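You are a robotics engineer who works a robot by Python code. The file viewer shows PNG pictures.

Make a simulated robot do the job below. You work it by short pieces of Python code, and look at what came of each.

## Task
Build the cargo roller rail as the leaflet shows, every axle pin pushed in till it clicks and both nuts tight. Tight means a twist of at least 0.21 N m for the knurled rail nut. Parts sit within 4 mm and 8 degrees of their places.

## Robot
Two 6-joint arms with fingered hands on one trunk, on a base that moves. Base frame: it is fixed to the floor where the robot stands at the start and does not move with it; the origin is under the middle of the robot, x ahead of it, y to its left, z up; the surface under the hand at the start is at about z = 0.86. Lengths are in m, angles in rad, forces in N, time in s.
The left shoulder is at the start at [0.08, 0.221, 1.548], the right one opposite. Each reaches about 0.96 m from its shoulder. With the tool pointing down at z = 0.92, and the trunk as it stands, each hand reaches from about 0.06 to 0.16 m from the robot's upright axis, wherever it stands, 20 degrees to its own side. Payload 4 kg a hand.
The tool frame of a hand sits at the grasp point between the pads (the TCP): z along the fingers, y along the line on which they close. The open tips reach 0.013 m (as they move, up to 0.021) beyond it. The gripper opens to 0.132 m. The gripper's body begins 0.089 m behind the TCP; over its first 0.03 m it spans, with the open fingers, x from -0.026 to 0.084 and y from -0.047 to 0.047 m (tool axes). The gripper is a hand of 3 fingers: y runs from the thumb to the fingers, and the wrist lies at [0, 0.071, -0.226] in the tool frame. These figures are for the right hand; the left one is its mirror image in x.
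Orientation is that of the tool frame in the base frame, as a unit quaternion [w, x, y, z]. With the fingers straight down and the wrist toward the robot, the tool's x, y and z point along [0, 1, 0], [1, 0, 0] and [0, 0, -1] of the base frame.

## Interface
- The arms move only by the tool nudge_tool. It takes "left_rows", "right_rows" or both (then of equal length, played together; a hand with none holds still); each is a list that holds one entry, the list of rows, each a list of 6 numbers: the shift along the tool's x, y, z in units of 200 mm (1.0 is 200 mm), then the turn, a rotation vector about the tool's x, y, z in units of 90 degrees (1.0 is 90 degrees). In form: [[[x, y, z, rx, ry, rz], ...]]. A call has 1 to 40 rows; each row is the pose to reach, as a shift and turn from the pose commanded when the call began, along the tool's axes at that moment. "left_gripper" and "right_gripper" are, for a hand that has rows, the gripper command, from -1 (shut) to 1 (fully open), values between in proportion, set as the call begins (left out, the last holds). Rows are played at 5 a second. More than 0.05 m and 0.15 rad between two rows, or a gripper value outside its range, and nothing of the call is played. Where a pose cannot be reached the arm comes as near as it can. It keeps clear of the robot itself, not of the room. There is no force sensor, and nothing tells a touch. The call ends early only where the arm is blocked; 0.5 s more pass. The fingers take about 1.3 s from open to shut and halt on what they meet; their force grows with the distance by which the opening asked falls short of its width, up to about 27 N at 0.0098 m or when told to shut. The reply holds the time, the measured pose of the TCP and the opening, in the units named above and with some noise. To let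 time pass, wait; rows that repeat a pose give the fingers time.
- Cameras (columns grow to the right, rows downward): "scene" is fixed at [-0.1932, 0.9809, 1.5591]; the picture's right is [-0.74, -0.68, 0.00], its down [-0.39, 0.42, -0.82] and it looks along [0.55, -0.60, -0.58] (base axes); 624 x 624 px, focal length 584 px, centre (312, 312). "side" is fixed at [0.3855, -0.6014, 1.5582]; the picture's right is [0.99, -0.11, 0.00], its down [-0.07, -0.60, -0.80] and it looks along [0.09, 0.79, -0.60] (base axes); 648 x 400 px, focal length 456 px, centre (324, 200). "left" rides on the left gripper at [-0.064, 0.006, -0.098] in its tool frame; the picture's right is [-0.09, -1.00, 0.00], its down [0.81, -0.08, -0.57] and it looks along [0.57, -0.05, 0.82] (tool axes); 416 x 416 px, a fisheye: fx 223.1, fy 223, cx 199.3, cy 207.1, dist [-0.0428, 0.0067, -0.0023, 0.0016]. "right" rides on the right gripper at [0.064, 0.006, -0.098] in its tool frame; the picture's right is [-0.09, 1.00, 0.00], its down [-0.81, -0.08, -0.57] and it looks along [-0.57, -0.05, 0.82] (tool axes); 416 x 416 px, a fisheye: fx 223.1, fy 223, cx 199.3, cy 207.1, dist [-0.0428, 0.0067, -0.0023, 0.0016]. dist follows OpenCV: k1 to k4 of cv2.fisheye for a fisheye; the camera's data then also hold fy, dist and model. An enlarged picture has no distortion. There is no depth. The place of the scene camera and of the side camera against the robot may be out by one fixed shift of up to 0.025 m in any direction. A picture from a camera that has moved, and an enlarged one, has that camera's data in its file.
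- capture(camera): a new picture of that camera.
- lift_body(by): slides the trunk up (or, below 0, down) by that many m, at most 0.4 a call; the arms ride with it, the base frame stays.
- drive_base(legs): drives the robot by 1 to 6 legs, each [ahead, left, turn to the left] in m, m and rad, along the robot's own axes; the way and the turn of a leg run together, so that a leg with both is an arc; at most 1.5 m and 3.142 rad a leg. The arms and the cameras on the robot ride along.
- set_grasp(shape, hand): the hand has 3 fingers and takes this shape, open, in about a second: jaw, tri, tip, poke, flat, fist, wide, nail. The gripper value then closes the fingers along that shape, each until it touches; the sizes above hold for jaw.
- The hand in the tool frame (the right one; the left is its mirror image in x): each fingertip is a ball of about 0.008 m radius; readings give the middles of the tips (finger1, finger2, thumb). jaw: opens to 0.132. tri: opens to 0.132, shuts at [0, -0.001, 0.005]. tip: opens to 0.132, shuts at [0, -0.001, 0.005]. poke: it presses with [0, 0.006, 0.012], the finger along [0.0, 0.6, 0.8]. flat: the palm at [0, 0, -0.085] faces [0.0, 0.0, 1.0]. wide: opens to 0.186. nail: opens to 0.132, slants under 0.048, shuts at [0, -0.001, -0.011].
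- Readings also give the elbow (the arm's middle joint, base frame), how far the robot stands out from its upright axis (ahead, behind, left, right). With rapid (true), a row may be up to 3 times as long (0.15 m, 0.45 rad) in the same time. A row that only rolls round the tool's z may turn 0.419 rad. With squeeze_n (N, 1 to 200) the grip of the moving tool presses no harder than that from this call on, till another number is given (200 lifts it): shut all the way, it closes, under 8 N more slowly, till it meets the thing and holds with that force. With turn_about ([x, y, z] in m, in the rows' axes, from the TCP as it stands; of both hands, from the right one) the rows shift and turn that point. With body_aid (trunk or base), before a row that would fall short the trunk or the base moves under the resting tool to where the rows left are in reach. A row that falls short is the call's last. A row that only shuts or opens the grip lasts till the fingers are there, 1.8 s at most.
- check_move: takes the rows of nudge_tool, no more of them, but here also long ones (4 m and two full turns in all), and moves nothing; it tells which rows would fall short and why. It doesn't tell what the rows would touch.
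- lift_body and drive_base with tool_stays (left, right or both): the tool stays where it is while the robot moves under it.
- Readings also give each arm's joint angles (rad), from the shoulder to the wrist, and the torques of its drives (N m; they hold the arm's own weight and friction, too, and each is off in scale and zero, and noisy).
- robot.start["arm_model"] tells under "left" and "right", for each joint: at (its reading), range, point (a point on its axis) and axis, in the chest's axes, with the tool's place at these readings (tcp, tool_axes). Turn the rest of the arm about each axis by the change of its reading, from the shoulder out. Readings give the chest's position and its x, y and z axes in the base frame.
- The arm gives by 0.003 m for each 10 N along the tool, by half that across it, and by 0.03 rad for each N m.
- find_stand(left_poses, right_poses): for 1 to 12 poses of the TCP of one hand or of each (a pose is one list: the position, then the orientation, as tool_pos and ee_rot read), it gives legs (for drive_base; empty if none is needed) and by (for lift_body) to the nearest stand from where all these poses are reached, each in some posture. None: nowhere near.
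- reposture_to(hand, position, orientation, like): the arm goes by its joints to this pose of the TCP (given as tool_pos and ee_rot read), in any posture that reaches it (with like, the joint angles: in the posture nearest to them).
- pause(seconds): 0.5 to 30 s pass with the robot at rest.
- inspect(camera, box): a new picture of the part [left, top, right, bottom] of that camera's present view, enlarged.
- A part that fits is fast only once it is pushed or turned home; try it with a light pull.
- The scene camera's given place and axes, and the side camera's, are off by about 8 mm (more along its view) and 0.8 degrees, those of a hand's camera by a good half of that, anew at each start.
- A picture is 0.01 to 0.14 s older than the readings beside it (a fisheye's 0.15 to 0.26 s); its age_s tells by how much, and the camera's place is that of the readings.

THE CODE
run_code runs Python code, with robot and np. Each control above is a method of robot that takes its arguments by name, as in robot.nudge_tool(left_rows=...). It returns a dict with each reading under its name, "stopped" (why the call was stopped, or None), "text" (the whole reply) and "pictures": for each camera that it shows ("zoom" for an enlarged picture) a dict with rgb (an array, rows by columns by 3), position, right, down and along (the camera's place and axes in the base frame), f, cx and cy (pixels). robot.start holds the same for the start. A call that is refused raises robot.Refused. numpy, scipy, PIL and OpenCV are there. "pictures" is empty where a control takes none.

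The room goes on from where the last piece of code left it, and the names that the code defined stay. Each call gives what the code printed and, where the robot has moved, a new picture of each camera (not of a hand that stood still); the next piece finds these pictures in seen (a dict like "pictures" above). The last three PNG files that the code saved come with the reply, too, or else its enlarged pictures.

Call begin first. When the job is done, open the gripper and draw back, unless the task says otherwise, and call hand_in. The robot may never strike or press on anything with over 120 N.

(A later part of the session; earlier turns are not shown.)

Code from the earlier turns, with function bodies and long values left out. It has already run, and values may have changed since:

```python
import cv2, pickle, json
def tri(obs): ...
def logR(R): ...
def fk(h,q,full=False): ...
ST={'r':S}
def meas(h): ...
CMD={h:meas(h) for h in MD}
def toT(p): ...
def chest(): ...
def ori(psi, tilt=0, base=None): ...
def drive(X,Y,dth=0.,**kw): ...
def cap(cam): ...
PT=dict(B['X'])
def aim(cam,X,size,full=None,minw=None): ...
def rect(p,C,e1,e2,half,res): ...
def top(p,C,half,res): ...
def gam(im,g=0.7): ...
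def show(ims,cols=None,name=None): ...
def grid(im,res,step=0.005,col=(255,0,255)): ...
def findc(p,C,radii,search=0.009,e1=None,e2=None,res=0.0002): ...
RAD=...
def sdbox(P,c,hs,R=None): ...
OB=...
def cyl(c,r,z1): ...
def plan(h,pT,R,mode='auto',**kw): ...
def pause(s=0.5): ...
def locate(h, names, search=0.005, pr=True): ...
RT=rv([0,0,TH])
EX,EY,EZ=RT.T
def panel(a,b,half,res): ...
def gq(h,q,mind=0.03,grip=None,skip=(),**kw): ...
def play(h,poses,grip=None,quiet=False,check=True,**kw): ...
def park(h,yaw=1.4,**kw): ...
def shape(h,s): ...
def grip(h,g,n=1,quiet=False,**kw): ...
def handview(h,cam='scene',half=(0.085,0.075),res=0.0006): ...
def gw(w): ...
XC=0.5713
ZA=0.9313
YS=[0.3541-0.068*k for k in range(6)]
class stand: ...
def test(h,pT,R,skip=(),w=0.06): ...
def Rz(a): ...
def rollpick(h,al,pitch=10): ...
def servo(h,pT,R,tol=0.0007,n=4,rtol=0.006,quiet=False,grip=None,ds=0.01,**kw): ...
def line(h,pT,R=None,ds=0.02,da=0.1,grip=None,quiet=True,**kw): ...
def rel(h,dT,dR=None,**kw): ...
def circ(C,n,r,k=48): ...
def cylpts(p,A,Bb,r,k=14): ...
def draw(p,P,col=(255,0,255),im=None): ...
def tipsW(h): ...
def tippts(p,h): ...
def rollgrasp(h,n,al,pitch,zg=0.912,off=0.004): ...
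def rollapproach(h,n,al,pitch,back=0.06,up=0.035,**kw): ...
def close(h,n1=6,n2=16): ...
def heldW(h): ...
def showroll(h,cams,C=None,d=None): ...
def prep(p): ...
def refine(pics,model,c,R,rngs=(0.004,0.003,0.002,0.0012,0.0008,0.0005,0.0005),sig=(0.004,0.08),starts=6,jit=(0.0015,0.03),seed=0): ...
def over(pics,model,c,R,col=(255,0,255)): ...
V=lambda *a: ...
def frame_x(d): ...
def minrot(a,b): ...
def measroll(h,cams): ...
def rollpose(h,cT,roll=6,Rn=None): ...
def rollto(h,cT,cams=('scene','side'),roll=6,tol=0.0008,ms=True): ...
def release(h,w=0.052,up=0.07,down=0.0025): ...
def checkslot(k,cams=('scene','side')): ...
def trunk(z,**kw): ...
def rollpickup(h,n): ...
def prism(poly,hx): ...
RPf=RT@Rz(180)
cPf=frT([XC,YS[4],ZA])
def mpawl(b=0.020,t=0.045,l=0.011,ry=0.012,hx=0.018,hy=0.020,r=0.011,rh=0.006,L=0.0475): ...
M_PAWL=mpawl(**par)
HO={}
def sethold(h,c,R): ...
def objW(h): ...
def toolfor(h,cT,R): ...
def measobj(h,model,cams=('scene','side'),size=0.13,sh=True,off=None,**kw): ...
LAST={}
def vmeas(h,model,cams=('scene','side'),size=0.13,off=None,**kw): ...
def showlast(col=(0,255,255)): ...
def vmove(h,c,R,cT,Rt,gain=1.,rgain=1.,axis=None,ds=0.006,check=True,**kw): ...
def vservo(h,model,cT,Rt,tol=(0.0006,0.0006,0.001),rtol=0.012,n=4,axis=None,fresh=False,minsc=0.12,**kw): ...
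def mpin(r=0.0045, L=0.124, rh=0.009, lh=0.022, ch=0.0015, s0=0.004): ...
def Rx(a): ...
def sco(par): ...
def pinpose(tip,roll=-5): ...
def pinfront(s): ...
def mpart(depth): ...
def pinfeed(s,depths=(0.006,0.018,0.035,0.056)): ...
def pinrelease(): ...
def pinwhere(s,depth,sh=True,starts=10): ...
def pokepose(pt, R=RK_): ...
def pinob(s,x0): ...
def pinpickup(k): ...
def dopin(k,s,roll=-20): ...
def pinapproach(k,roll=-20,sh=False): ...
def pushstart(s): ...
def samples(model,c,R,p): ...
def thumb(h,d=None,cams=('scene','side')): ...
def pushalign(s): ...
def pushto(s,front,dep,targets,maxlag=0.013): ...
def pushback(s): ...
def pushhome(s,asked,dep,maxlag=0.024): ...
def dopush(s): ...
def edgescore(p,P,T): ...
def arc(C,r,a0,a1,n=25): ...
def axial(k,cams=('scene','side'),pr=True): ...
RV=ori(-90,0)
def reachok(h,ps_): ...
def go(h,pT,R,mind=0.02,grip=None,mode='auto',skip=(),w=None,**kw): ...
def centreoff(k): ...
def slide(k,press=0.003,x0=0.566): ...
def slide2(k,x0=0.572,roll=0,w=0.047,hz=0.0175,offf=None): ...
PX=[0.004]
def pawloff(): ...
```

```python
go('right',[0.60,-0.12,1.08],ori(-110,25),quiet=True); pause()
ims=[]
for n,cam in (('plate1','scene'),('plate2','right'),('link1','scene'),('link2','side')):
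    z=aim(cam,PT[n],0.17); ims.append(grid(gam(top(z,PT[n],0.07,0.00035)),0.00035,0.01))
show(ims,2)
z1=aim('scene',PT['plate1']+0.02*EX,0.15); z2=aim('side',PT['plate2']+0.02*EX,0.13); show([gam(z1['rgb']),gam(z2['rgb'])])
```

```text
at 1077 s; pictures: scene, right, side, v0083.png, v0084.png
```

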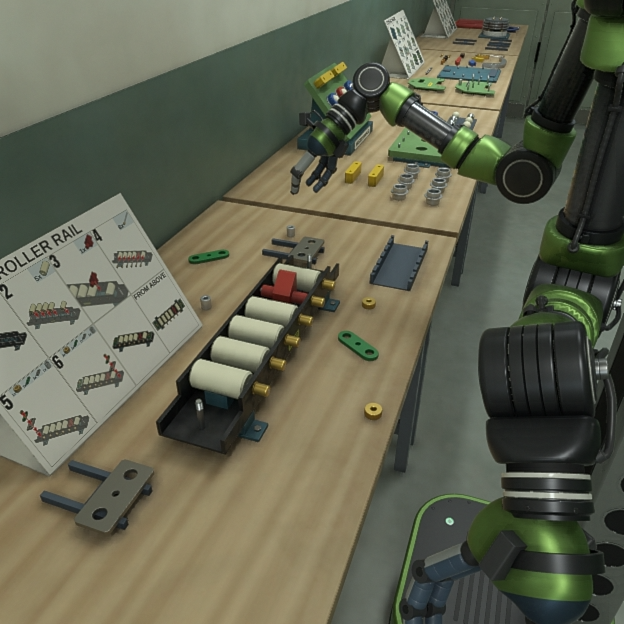

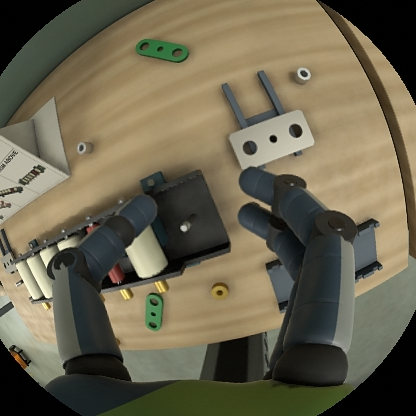

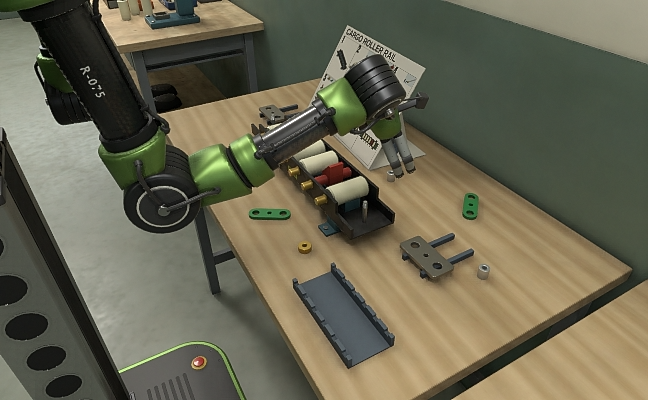

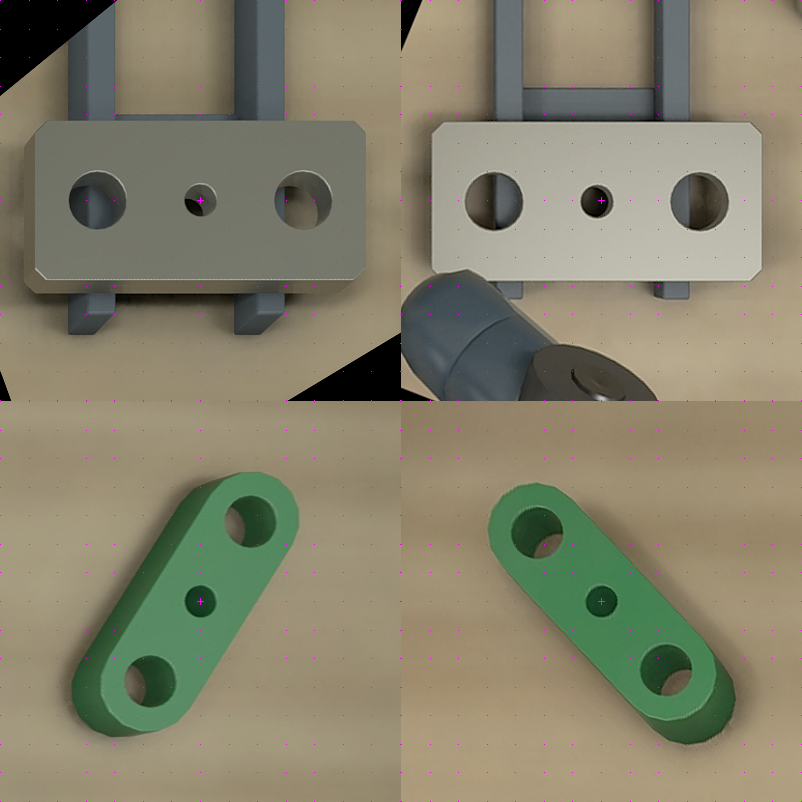

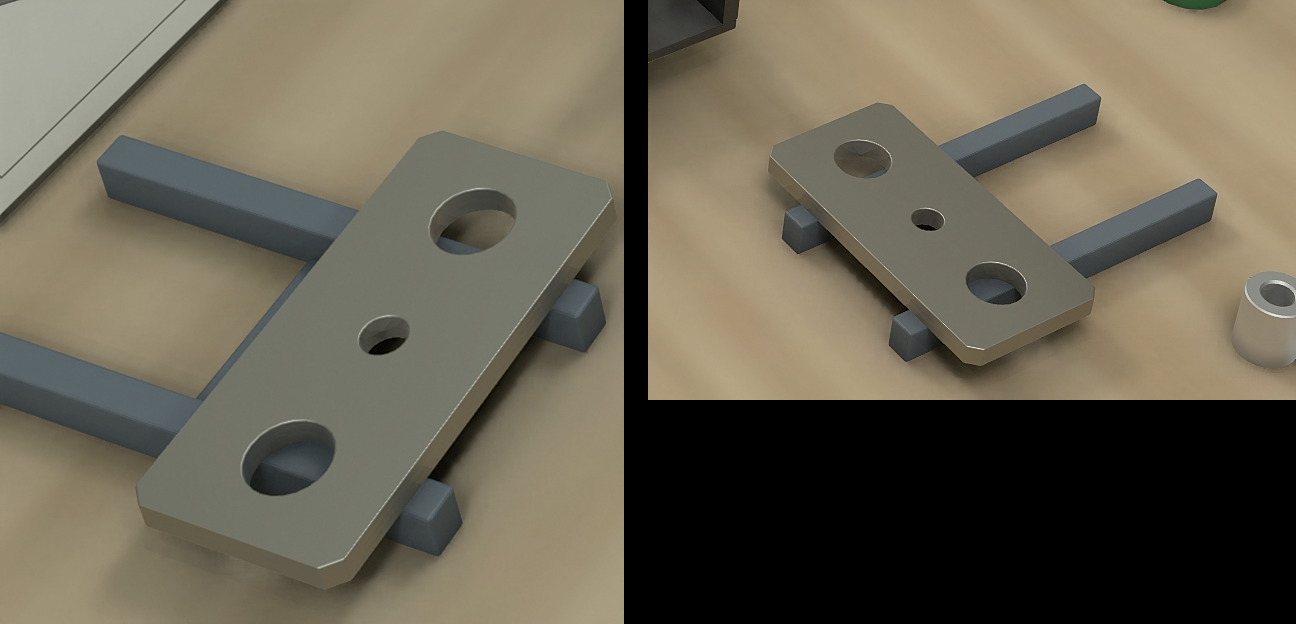

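```python
UZ=V(0,0,1)
def mplate(hx=0.058,hy=0.028,t=0.008,ch=0.004,rb=0.010,xb=0.036,rc=0.0056):
    P=[(hx,hy-ch),(hx-ch,hy),(-hx+ch,hy),(-hx,hy-ch),(-hx,-hy+ch),(-hx+ch,-hy),(hx-ch,-hy),(hx,-hy+ch)]; m=[]
    for i in (1,3,5,7):
        a,b=V(*P[i],0),V(*P[(i+1)%8],0); n=(a+b)/np.linalg.norm(a+b); m+=[('seg',a,b,[UZ,n]),('seg',a-t*UZ,b-t*UZ,[n])]
    return m+[('circ',V(x,0,0),UZ,r,1) for x,r in((xb,rb),(-xb,rb),(0,rc))]
def mlink(xb=0.033,ro=0.017,t=0.009,rb=0.009,rc=0.0056):
    m=[]
    for s in(1,-1):
        n=V(0,s,0); m+=[('seg',V(-xb,s*ro,0),V(xb,s*ro,0),[UZ,n]),('seg',V(-xb,s*ro,-t),V(xb,s*ro,-t),[n])]
    return m+[('circ',V(x,0,0),UZ,r,1) for x,r in((xb,rb),(-xb,rb),(0,rc))]
def mspacer(ro=0.0105,h=0.025,ri=0.0062): return [('circ',V(0,0,0),UZ,ro-0.0002,1),('circ',V(0,0,0),UZ,ri,1),('cyl',V(0,0,-0.002),V(0,0,-h+0.001),ro,14),('circ',V(0,0,-h),-UZ,ro-0.0003,2)]
def mnut(ro=0.0142,h=0.013,ri=0.0061): return [('circ',V(0,0,0),UZ,ro,1,48),('circ',V(0,0,0),UZ,ri,1,48),('cyl',V(0,0,-0.001),V(0,0,-h+0.001),ro,8),('circ',V(0,0,-h),-UZ,ro,2)]
import inspect as _i
def tune(fn,keys,zz,c,R,sig):
    par={k:v.default for k,v in _i.signature(fn).parameters.items()}
    c,R,sc=refine(zz,fn(**par),c,R,sig=sig,starts=8,jit=(0.001,0.02))
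    f=lambda p:refine(zz,fn(**p),c,R,rngs=(0.0008,0.0005),sig=sig,starts=1)
    for it in range(2):
        for k in keys: par[k]+=max((f({**par,k:par[k]+d})[2].mean(),d) for d in(-0.001,-0.0005,-0.00025,0,0.00025,0.0005,0.001))[1]
    c,R,sc=f(par); print({k:round(v,5) for k,v in par.items()},toT(c),np.degrees(logR(RT.T@R)).round(1),sc); return fn(**par),c,R
park('right',quiet=True); pause()
SG=(0.002,0.002,0.002,1e-4,1e-4,0.1); OBJ={}
def two(X,s): return [aim(cam,X,s) for cam in('scene','side')]
M_PLATE,c,R=tune(mplate,['hx','hy','t','rb','xb'],two(PT['plate2'],0.14),PT['plate2'],RT@Rz(90),SG); OBJ['plate2']=(c,R)
M_LINK,c,R=tune(mlink,['xb','ro','t','rb'],two(PT['link1'],0.12),PT['link1'],RT@Rz(-32),SG); OBJ['link1']=(c,R)
M_SP,c,R=tune(mspacer,['ro','h','ri'],two(PT['sp2'],0.05),PT['sp2'],RT,SG[:5]+(1e-4,)); OBJ['sp2']=(c,R)
M_NUT,c,R=tune(mnut,['ro','h','ri'],two(PT['nut2'],0.05),PT['nut2'],RT,SG[:5]+(1e-4,)); OBJ['nut2']=(c,R)
for n,m,R0,s in(('plate1',M_PLATE,RT@Rz(90),0.14),('link2',M_LINK,RT@Rz(43),0.12),('sp1',M_SP,RT,0.05),('nut1',M_NUT,RT,0.05)):
    c,R,sc=refine(two(PT[n],s),m,PT[n],R0,sig=SG if s>0.1 else SG[:5]+(1e-4,),starts=8,jit=(0.001,0.02)); OBJ[n]=(c,R); print(n,toT(c),np.degrees(logR(RT.T@R)).round(1),sc)
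for n in('stud1','stud2'):
    ob=[]
    for z in two(PT[n],0.03): f=findc(z,PT[n],[0.0038],0.002); ob.append((z,*f['uv']))
    X,e=tri(ob); PT[n]=X; print(n,toT(X),e)
z=aim('scene',PT['stud1']-0.01*EZ,0.03); show(cv2.resize(gam(rect(z,PT['stud1']-0.01*EZ,np.cross(EZ,z['position']-PT['stud1'])/np.linalg.norm(np.cross(EZ,z['position']-PT['stud1'])),-EZ,0.015,0.0001)),None,fx=1.5,fy=1.5))
```

```text
{'hx': 0.058, 'hy': 0.028, 't': 0.0075, 'ch': 0.004, 'rb': 0.01, 'xb': 0.036, 'rc': 0.0056} [ 0.6311 -0.2059  0.8815] [-0.  0. 90.] [0.7  0.81]
{'xb': 0.033, 'ro': 0.01675, 't': 0.00875, 'rb': 0.009, 'rc': 0.0056} [0.4105 0.1055 0.8681] [ -0.   -0.  -32.1] [0.9  0.87]
{'ro': 0.01075, 'h': 0.0255, 'ri': 0.0062} [ 0.7079 -0.295   0.8849] [ 0. -0.  0.] [0.43 0.54]
{'ro': 0.0142, 'h': 0.01325, 'ri': 0.0061} [ 0.429  -0.0431  0.8725] [ 0.  0. -0.] [0.5  0.48]
plate1 [0.6314 0.5739 0.8808] [ 0.  0. 90.] [0.77 0.6 ]
link2 [ 0.8504 -0.1114  0.8686] [ 0.   0.  43.1] [0.78 0.7 ]
sp1 [0.7533 0.0835 0.8845] [ 0. -0. -0.] [0.47 0.47]
nut1 [0.3352 0.2744 0.8722] [-0. -0. -0.] [0.61 0.51]
stud1 [0.5713 0.4291 0.9491] [0.0001 0.0001]
stud2 [ 0.5713 -0.0609  0.9495] [0. 0.]
at 1082 s; pictures: scene, right, side, v0085.png
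```

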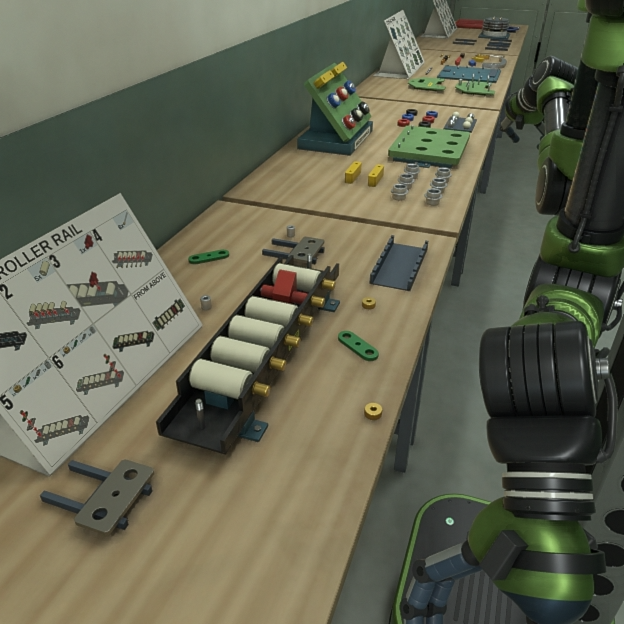

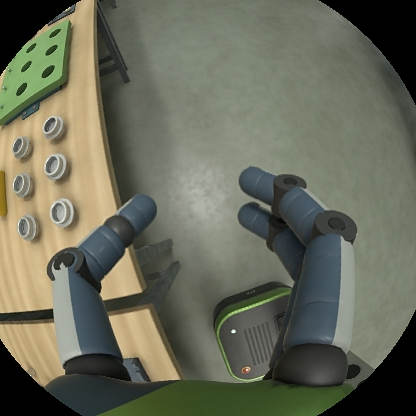

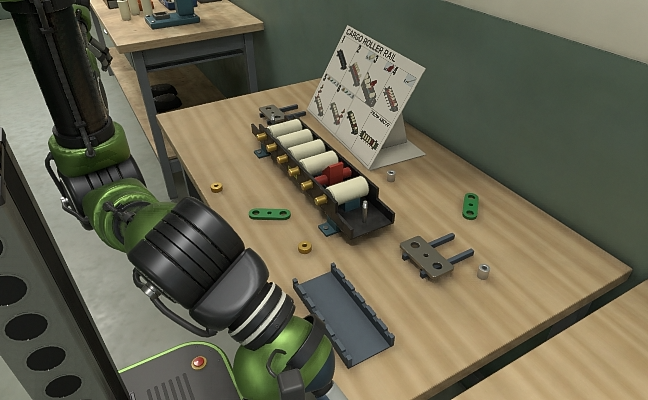

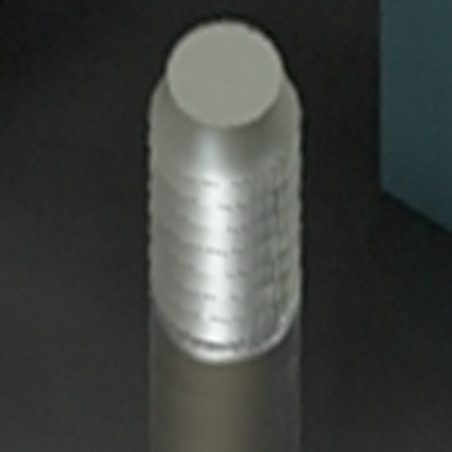

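```python
def roundgrasp(c,R,rad,zt):
    # object axis at c (xy); fingertips' centres at height zt
    yf=np.sqrt((rad+0.008)**2-0.012**2); yt=rad+0.0087; y0=(yt-yf)/2
    g=toT(c-y0*R[:,1]); g[2]=zt+0.0045; return g,2*(yt-y0)-0.0165
Rg=ori(-160); g,w=roundgrasp(OBJ['sp1'][0],Rg,0.01075,0.8845-0.0075); print(g,w)
drive(0.04,0.05); 
go('left',[0.55,0.30,1.15],ori(-140,20),quiet=True,grip=gw(w+0.012)); trunk(1.45)
print(test('left',g,Rg,['sp1','table'],0.03))
go('left',g+[-0.02,-0.01,0.12],Rg,quiet=True); go('left',g+[0,0,0.03],Rg,mind=0.008,skip=['sp1'])
def seen_round(h,n,rad):
    c=OBJ[n][0]; z=aim(h,c,0.05); f=findc(z,c,rad,0.004); d=RT.T@(f['X']-c); print(' seen',n,(d*1000).round(1),'%.2f'%f['score']); return d if f['score']>0.5 else np.zeros(3)
servo('left',g+[0,0,0.03],Rg,tol=0.001,n=3,rtol=0.012); d=seen_round('left','sp1',RAD['sp1'])
rel('left',[0,0,-0.03],ds=0.005); servo('left',g+d*0.7,Rg,tol=0.0008,n=5,rtol=0.012); d=seen_round('left','sp1',RAD['sp1'])
def showgrasp(h,model,c,R,cams,size=0.07): show([draw(z,np.r_[tippts(z,h),samples(model,c,R,z)[0]],(255,0,0)) for z in [aim(cam,c,size) for cam in cams] if z is not None])
showgrasp('left',M_SP,*OBJ['sp1'],('left','side'))
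```

```text
[0.7557 0.0843 0.8815] 0.017357029534223904
base [ 0.0439  0.0499 -0.0023] None
not in reach auto
chest [0.0198, 0.0612, 1.4502] None
((0.023, 'leaf'), 15, 0.68, [-0.34, 0.72, 0.71, -0.54, -0.93, -2.23])
left at [0.7544 0.0854 0.9121] err mm [-1.3  1.   0.6] rot [0.001 0.001 0.003] w 0.0292
servo 2 at [0.7557 0.0837 0.912 ] err [-0.  -0.6  0.5] rot [-1. -1. -3.] cmd-tgt [ 1.  -0.2  0.1]
 seen sp1 [-1.1 -1.   0. ] 0.76
servo 2 at [0.7545 0.0835 0.8815] err [-0.5 -0.1  0. ] rot [-4. -1. -3.] cmd-tgt [0.5 0.3 0. ]
 seen sp1 [-1.3 -0.   0. ] 0.85
at 1100 s; pictures: scene, right, left, side, v0086.png
```

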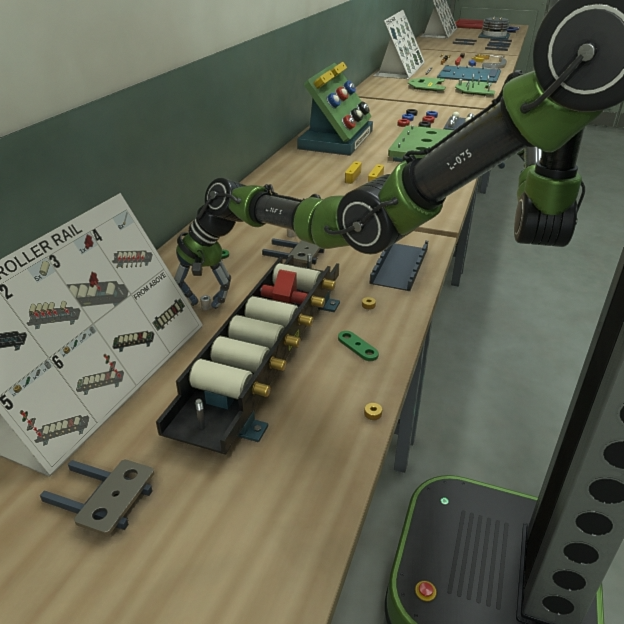

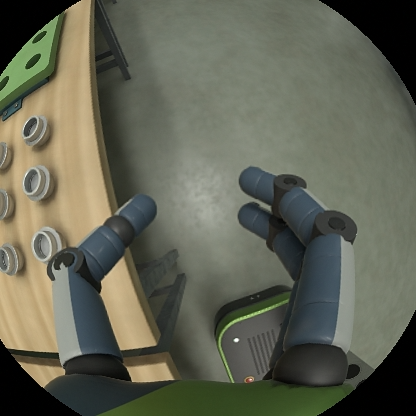

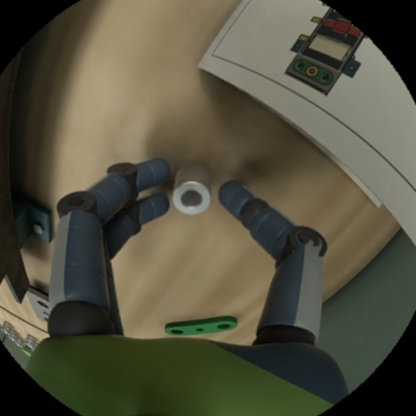

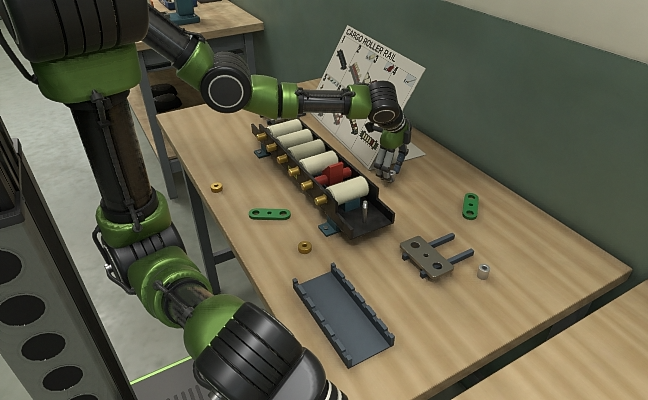

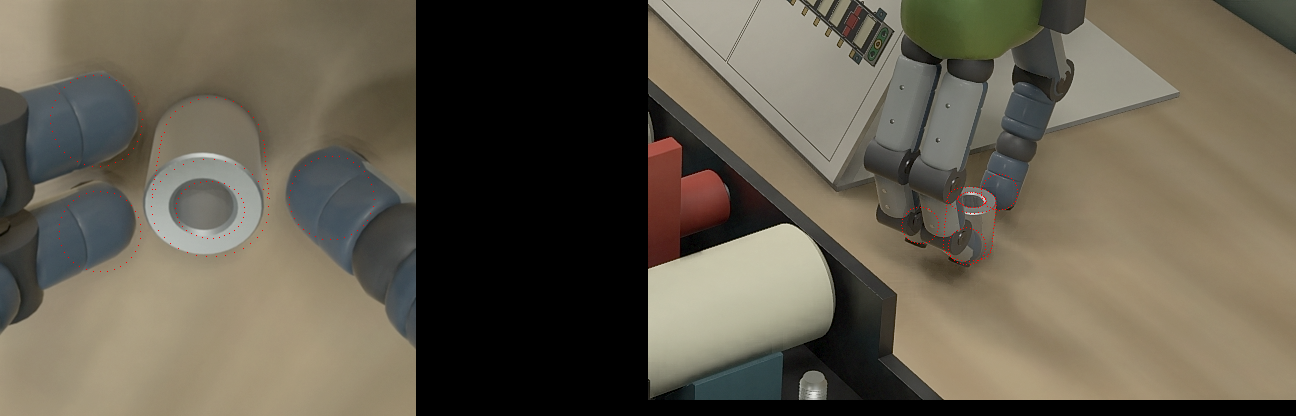

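```python
import inspect as _i
print(OB.keys())
print(meas('left'))
```

```text
dict_keys(['table', 'wall', 'leaf', 'rail', 'rack', 'plate1', 'plate2', 'next', 'next2', 'sp1', 'sp2', 'nut1', 'nut2', 'pawl', 'pin0', 'pin1', 'pin2', 'pin3', 'pin4', 'pin5'])
(array([0.6593, 0.3762, 0.8815]), array([[ 0.6849, -0.7286,  0.0029],
       [-0.7286, -0.6849, -0.0034],
       [ 0.0045,  0.0002, -1.    ]]))
at 1100 s; pictures: none, as the robot has not moved
```

```python
print({k:(v if k in('sp1','rail','next','next2','plate1','leaf','rack') else '') for k,v in OB.items()})
show([cap('scene'),cap('side')]); show([cap('left')]+two(OBJ['sp1'][0],0.1))
```

```text
{'table': '', 'wall': '', 'leaf': <function <lambda> at 0x7f62688931a0>, 'rail': <function <lambda> at 0x7f62688b1ee0>, 'rack': <function <lambda> at 0x7f62688b0040>, 'plate1': <function <lambda> at 0x7f62688932e0>, 'plate2': '', 'next': <function <lambda> at 0x7f6268890ae0>, 'next2': <function <lambda> at 0x7f6268890860>, 'sp1': <function cyl.<locals>.f at 0x7f62688b0b80>, 'sp2': '', 'nut1': '', 'nut2': '', 'pawl': '', 'pin0': '', 'pin1': '', 'pin2': '', 'pin3': '', 'pin4': '', 'pin5': ''}
at 1100 s; pictures: v0087.png, v0088.png
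```

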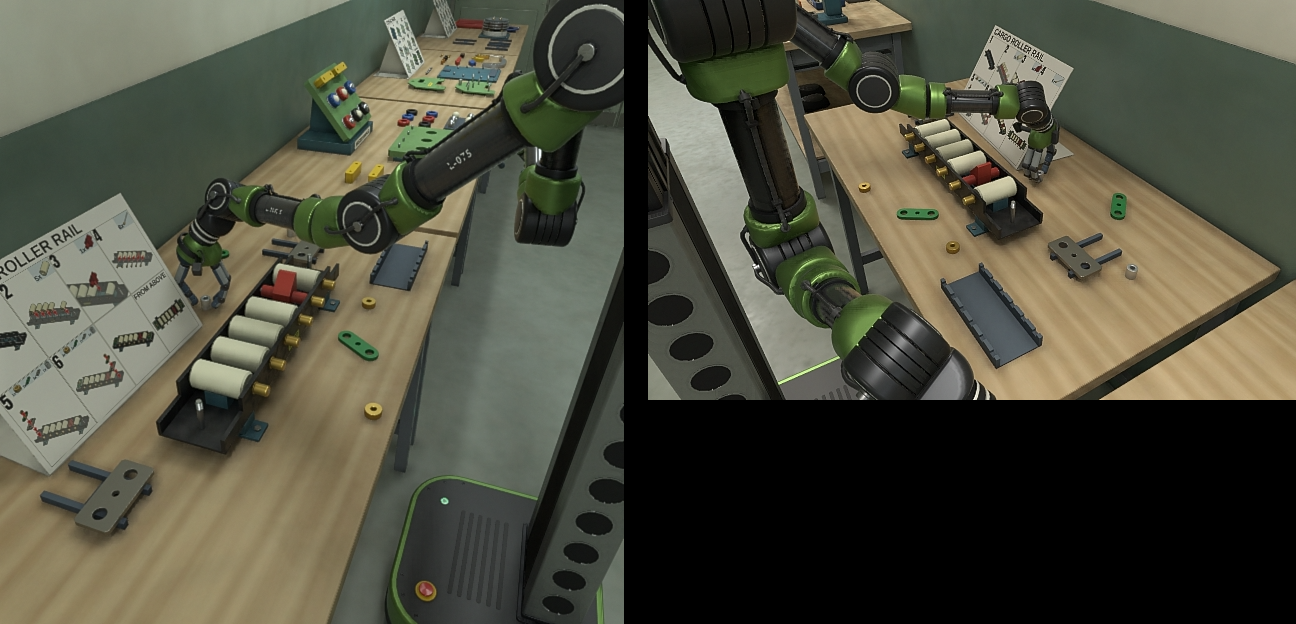

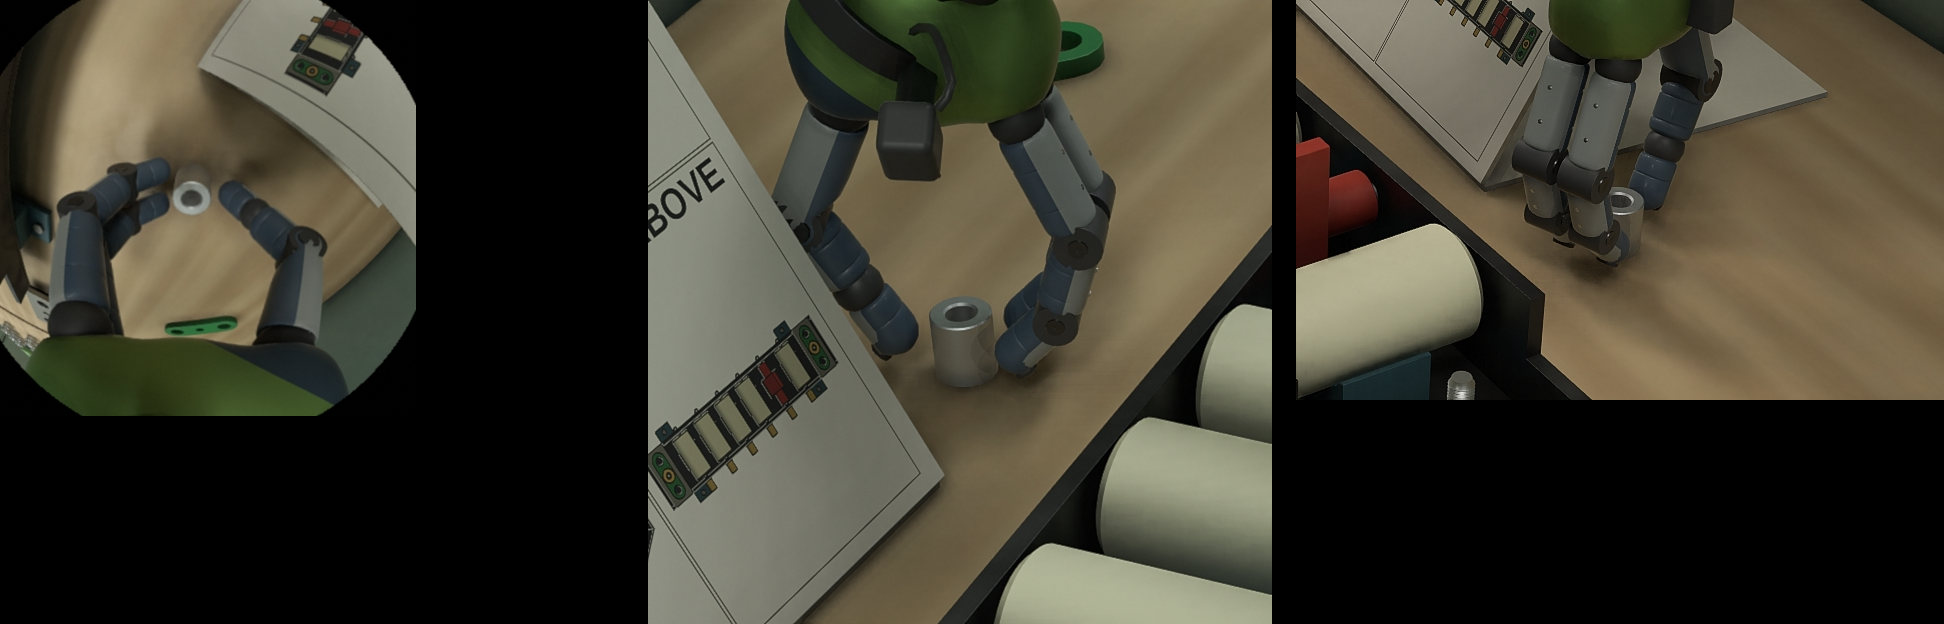

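```python
h='left'
close(h,6,14); pause()
sethold(h,*OBJ['sp1']); OB.pop('sp1')
rel(h,[0,0,0.03],ds=0.008); pause()
c,R=vmeas(h,M_SP,size=0.08)
print(toT(c),RT.T@R[:,2],LAST['sc'],LAST['shift']*1000,HO[h][0]*1000)
showlast(); show([cap('left')])
```

```text
w 0.0155 [[-0.0117, 0.0149, 0.0042], [0.0124, 0.0149, 0.0044], [0.0005, -0.0152, 0.0042]]
w 0.0137 [[-0.0125, 0.0141, 0.005], [0.0121, 0.0138, 0.0048], [0.0001, -0.0135, 0.0028]]
[0.7516 0.0832 0.9153] [-0.0279 -0.011   0.9996] [0.44 0.23] [-2.1107 -0.7693  0.3822] [-0.3655  3.3188 -3.3448]
at 1105 s; pictures: scene, left, side, v0089.png, v0090.png
```

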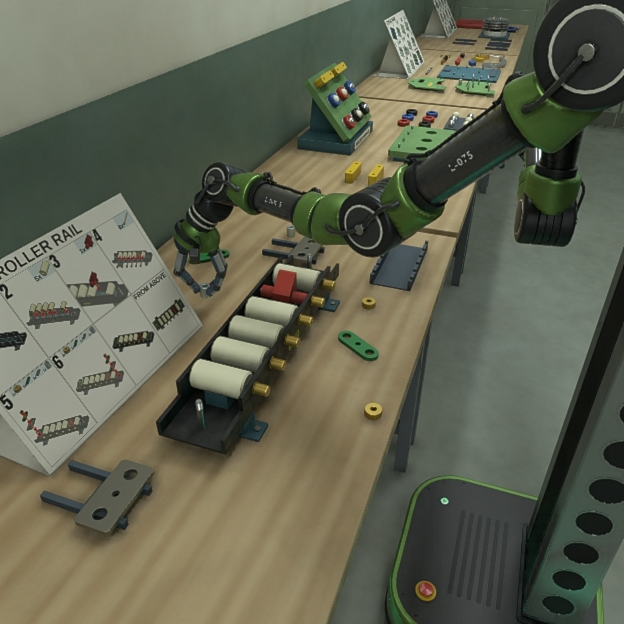

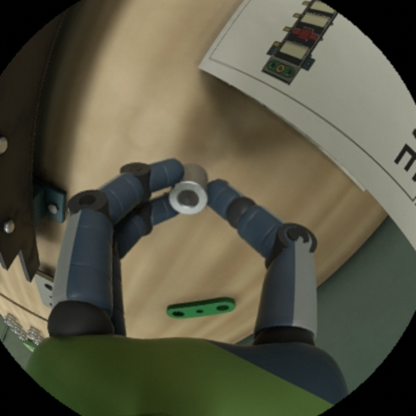

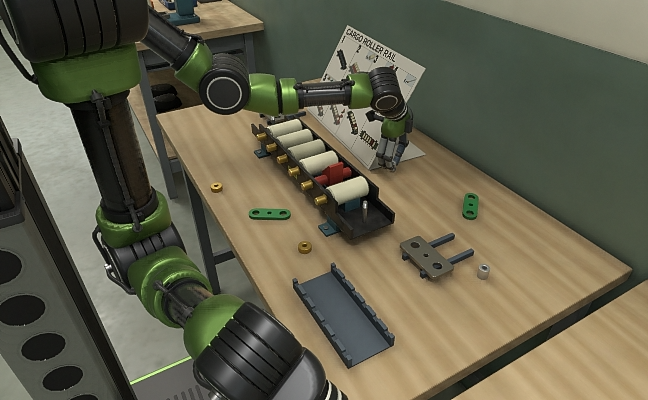

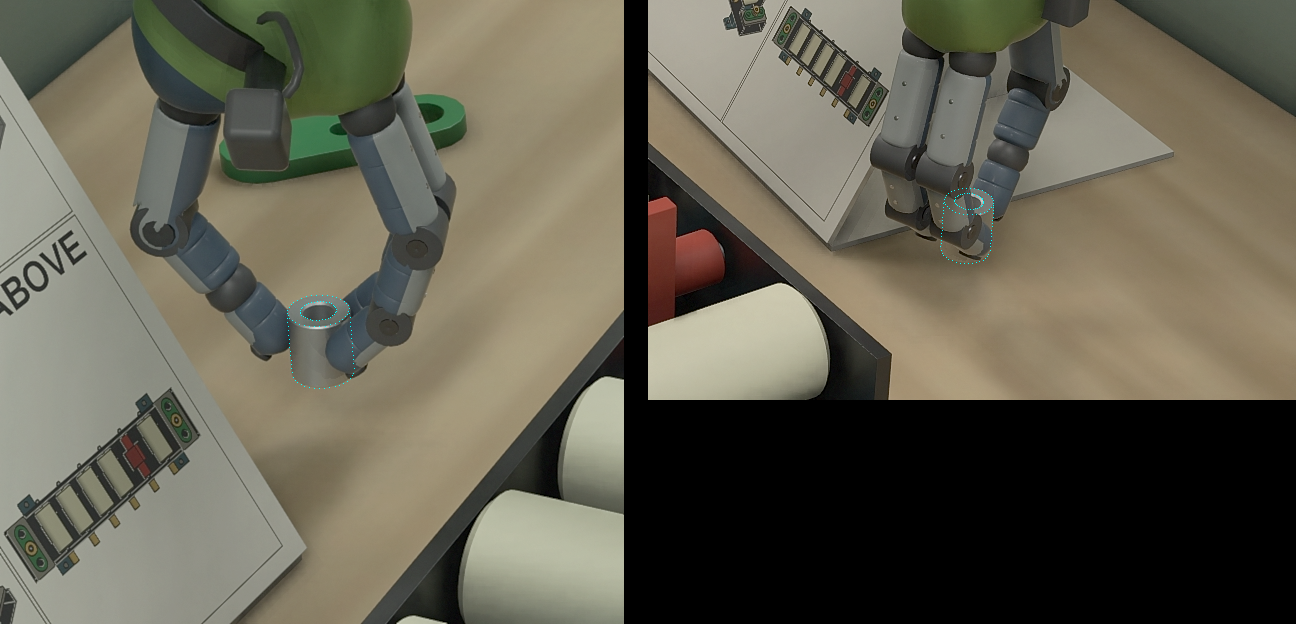

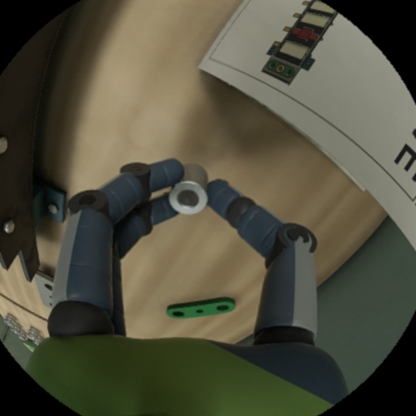

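```python
rel(h,[-0.02,-0.0,0.06]); 
rel(h,[-0.05,0,0.07]); 
trunk(1.52)
print(toT(meas(h)[0]))
for psi in(-120,-135,-150,-165,-180):
  for z in (0.99,0.93,0.917):
    print(psi,z,test(h,[XC,0.4291,z],ori(psi),w=0.014), test(h,[XC,0.4291,z],ori(psi),w=0.03)[0] if test(h,[XC,0.4291,z],ori(psi),w=0.03) else None)
```

```text
chest [0.0212, 0.0615, 1.5191] None
[0.684  0.083  1.1114]
-120 0.99 ((0.023, 'rail'), 0, 0.64, [0.24, 0.14, 1.72, -0.5, -1.37, -2.35]) (0.022, 'rail')
-120 0.93 ((-0.011, 'rail'), 0, 0.74, [0.24, 0.12, 1.56, -0.52, -1.22, -2.26]) (-0.014, 'rail')
-120 0.917 ((-0.016, 'rail'), 0, 0.76, [0.24, 0.12, 1.53, -0.53, -1.18, -2.24]) (-0.016, 'rail')
-135 0.99 ((0.023, 'rail'), 0, 0.38, [0.27, 0.11, 1.76, -0.34, -1.26, -2.62]) (0.022, 'rail')
-135 0.93 ((-0.011, 'rail'), 0, 0.44, [0.27, 0.09, 1.6, -0.36, -1.1, -2.56]) (-0.011, 'rail')
-135 0.917 ((-0.016, 'rail'), 0, 0.46, [0.27, 0.09, 1.56, -0.37, -1.06, -2.54]) (-0.016, 'rail')
-150 0.99 ((0.024, 'rail'), 0, 0.08, [0.32, 0.09, 1.78, -0.15, -1.19, -2.92]) (0.023, 'rail')
-150 0.93 ((-0.007, 'rail'), 0, 0.11, [0.32, 0.08, 1.62, -0.16, -1.02, -2.89]) (-0.006, 'rail')
-150 0.917 ((-0.016, 'rail'), 0, 0.12, [0.32, 0.08, 1.59, -0.16, -0.98, -2.89]) (-0.016, 'rail')
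-165 0.99 None None
-165 0.93 None None
-165 0.917 None None
-180 0.99 ((0.027, 'rail'), 0, 0.27, [0.4, 0.1, 1.77, 0.27, -1.22, 2.74]) (0.027, 'rail')
-180 0.93 ((-0.003, 'rail'), 0, 0.32, [0.4, 0.08, 1.61, 0.29, -1.06, 2.68]) (-0.003, 'rail')
-180 0.917 ((-0.016, 'rail'), 0, 0.33, [0.4, 0.08, 1.57, 0.3, -1.02, 2.67]) (-0.016, 'rail')
at 1110 s; pictures: scene, right, left, side
```

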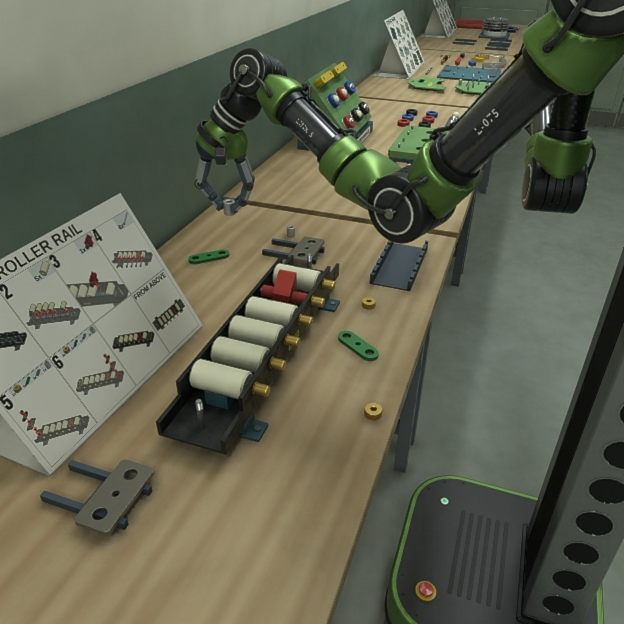

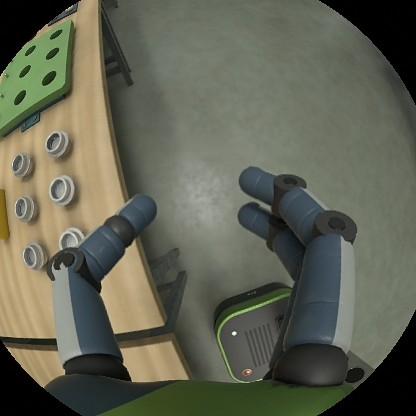

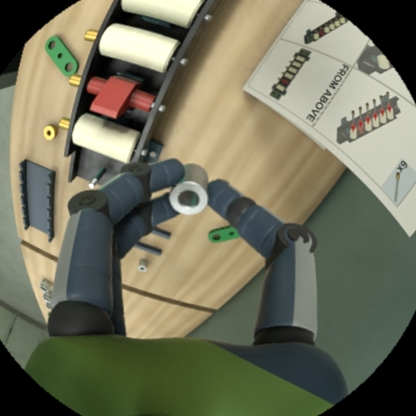

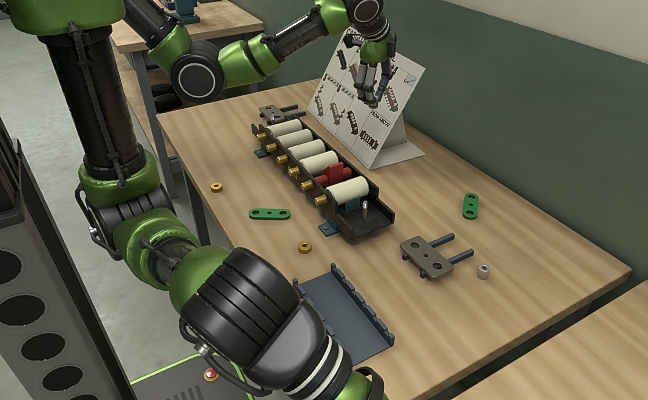

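```python
print(M_NUT); print(M_SP)
show(two(PT['stud1']-[0,0,0.025],0.14))
```

```text
[('circ', array([0., 0., 0.]), array([0., 0., 1.]), 0.0142, 1, 48), ('circ', array([0., 0., 0.]), array([0., 0., 1.]), 0.0061, 1, 48), ('cyl', array([ 0.   ,  0.   , -0.001]), array([ 0.    ,  0.    , -0.0123]), 0.0142, 8), ('circ', array([ 0.    ,  0.    , -0.0132]), array([-0., -0., -1.]), 0.0142, 2)]
[('circ', array([0., 0., 0.]), array([0., 0., 1.]), 0.01055, 1), ('circ', array([0., 0., 0.]), array([0., 0., 1.]), 0.0062, 1), ('cyl', array([ 0.   ,  0.   , -0.002]), array([ 0.    ,  0.    , -0.0245]), 0.010750000000000001, 14), ('circ', array([ 0.    ,  0.    , -0.0255]), array([-0., -0., -1.]), 0.010450000000000001, 2)]
at 1110 s; pictures: v0091.png
```

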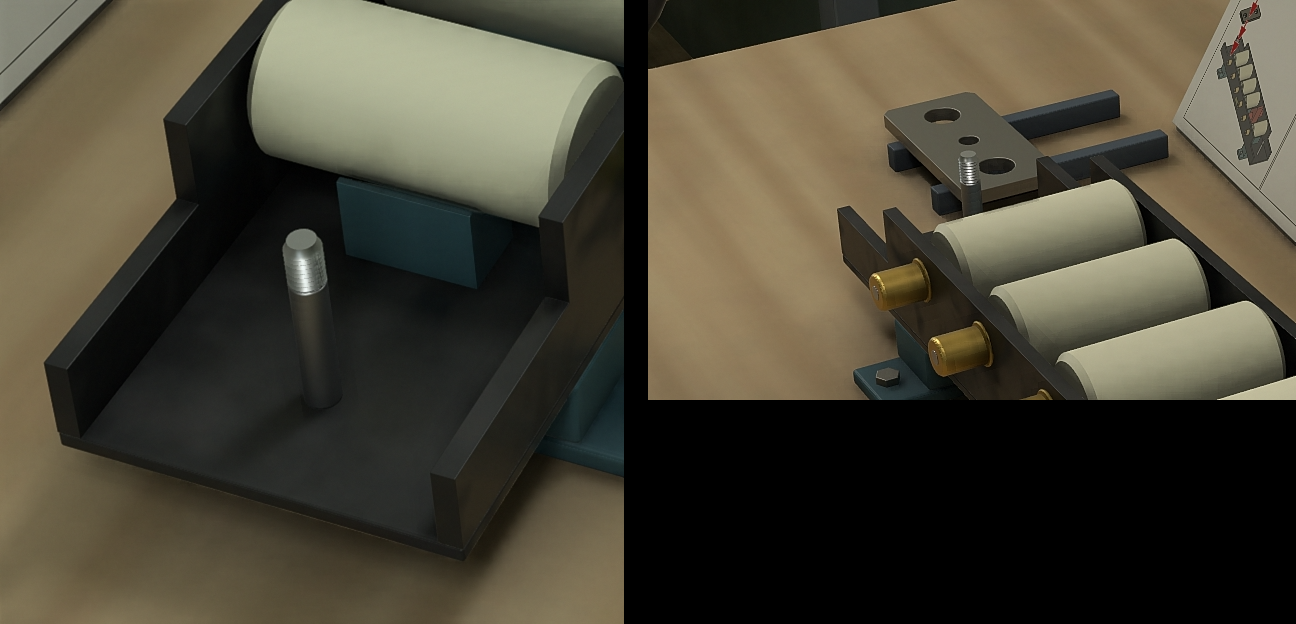

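```python
def sdrail(P):
    d=sdbox(P,[XC,0.184,0.877],[0.058,0.28,0.0175])
    for x in (0.5168,0.6256):
        d=np.minimum(d,sdbox(P,[x,0.184,0.92],[0.0036,0.215,0.027])); d=np.minimum(d,sdbox(P,[x,0.184,0.905],[0.0036,0.28,0.0144]))
    for k in range(6):
        q=np.stack([np.hypot(P[...,1]-YS[k],P[...,2]-ZA)-0.023,np.abs(P[...,0]-XC)-0.047],-1)
        d=np.minimum(d,np.linalg.norm(np.maximum(q,0),axis=-1)+np.minimum(q.max(-1),0))
    return d
OB['rail']=sdrail
OB['stud1']=cyl([XC,0.4291],0.005,0.9495); OB['stud2']=cyl([XC,-0.0609],0.005,0.9495)
def fingerL(w):
    L=[]; yt=w/2+0.008; k=max(0,(w-0.014)/0.118)
    yk=0.055+0.012*k; 
    F=np.array([[yt,0.005,0.008],[yt+0.016*(1-k),-0.010-0.006*k,0.0095],[yk,-0.042,0.0115],[0.033,-0.095,0.0125]])
    Tb=np.array([[yt,0.004,0.0088],[yt+0.018*(1-k),-0.018,0.0095],[yk+0.003,-0.042,0.0115],[0.033,-0.095,0.0125]])
    for A,xs,sg in((F,(0.012,-0.012),1),(Tb,(0,),-1)):
        for i in range(3):
            for s in np.linspace(0,1,4,endpoint=False):
                y,z,r=A[i]*(1-s)+A[i+1]*s
                L+=[[x,sg*y,z,r] for x in xs]
    return L
def spheres(h,p,R,q,w=0.132):
    sx=1 if h=='right' else -1; L=fingerL(w)
    L+=[[0,0,-0.125,0.048],[0.068*sx,0.006,-0.11,0.024],[0,0.03,-0.175,0.045],[0,0.071,-0.226,0.062]]
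    L=np.array(L); C=p+L[:,:3]@R.T; rr=list(L[:,3])
    c,A=chest(); _,_,js,_=fk(h,q,True); js=js@A.T+c
    ex=[js[4]+(js[2]-js[4])*s for s in (0.25,0.5,0.75,1)]; rr+=[0.05,0.05,0.065,0.075]
    return np.r_[C,ex],np.array(rr)
def showhand(h,cams,X,size):
    p,R=meas(h); L=np.array(fingerL(ST['r'][h+'_grip_width'])); C=p+L[:,:3]@R.T
    show([draw(z,np.concatenate([circ(c,c-z['position'],r,30) for c,r in zip(C,L[:,3])]),(255,0,0)) for z in [aim(cam,X,size) for cam in cams] if z is not None])
showhand('left',('scene','side'),meas('left')[0]+[0,0,0.03],0.15)
for Y in (0.05,0.15,0.25):
  with stand(0.044,Y,1.52):
    for psi in(-140,-150,-160,-170):
      t=[test(h,[XC,0.4291,0.917],ori(psi),w=w,skip=['stud1']) for w in (0.014,0.03)]
      print(Y,psi,t[0],t[1] and t[1][0])
```

```text
0.05 -140 ((-0.001, 'rail'), 15, 0.35, [0.28, 0.07, 1.58, -0.31, -1.03, -2.65]) (-0.003, 'rail')
0.05 -150 ((0.004, 'rail'), 16, 0.12, [0.31, 0.06, 1.59, -0.17, -0.98, -2.88]) (0.002, 'rail')
0.05 -160 None None
0.05 -170 ((0.001, 'rail'), 14, 0.1, [0.37, 0.06, 1.6, 0.15, -0.98, 2.91]) (-0.001, 'rail')
0.15 -140 ((-0.001, 'rail'), 15, 0.61, [0.03, 0.03, 1.63, -0.45, -1.13, -2.39]) (-0.003, 'rail')
0.15 -150 ((0.004, 'rail'), 16, 0.4, [0.06, 0.01, 1.65, -0.34, -1.05, -2.6]) (0.002, 'rail')
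0.15 -160 ((-0.001, 'rail'), 14, 0.17, [0.09, 0.0, 1.67, -0.2, -1.0, -2.83]) (-0.003, 'rail')
0.15 -170 None None
0.25 -140 ((-0.001, 'rail'), 15, 0.76, [-0.22, 0.06, 1.6, -0.57, -1.25, -2.16]) (-0.003, 'rail')
0.25 -150 ((0.004, 'rail'), 16, 0.66, [-0.2, 0.03, 1.63, -0.48, -1.15, -2.34]) (0.002, 'rail')
0.25 -160 ((-0.001, 'rail'), 14, 0.46, [-0.17, 0.01, 1.65, -0.37, -1.07, -2.54]) (-0.003, 'rail')
0.25 -170 ((0.001, 'rail'), 14, 0.23, [-0.14, 0.0, 1.67, -0.24, -1.01, -2.77]) (-0.001, 'rail')
at 1110 s; pictures: v0092.png
```

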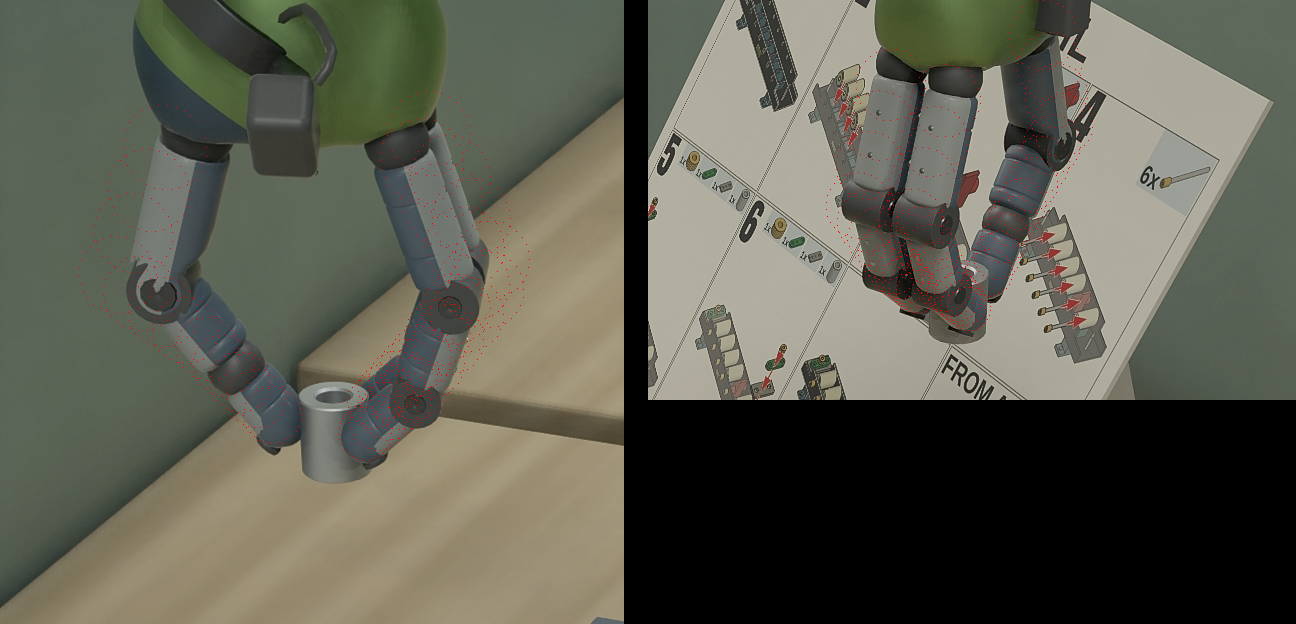

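```python
p,R=meas('left'); z=aim('scene',p+[0,0,0.03],0.15)
def ontool(z,u,v,x,h='left'):
    p,R=meas(h); d=np.linalg.solve(np.c_[z['right'],z['down'],z['along']].T,np.array([(u-z['cx'])/z['f'],(v-z['cy'])/z['f'],1.])); o=R.T@(z['position']-p); d=R.T@d
    return (o+d*(x-o[0])/d[0]).round(4)
for n,u,v,x in[('dist',416,404,-0.021),('mid',451,307,-0.022),('base',398,160,-0.012),('thumbknuckle',158,293,-0.010),('thumbmid',232,372,0),('thumbbase',196,135,0),('edge',480,307,-0.022),('edge2',440,404,-0.021)]:
    print(n,ontool(z,u,v,x))
print(ST['r']['left_fingertips'])
```

```text
dist [-0.021   0.0326 -0.0088]
mid [-0.022   0.0453 -0.0404]
base [-0.012   0.0314 -0.0822]
thumbknuckle [-0.01   -0.0443 -0.0402]
thumbmid [ 0.     -0.0263 -0.0104]
thumbbase [ 0.     -0.0296 -0.0856]
edge [-0.022   0.054  -0.0404]
edge2 [-0.021   0.0399 -0.0088]
[[-0.0125, 0.0141, 0.005], [0.0121, 0.0138, 0.0048], [0.0001, -0.0135, 0.0028]]
at 1110 s; pictures: 2857_zoom.png
```

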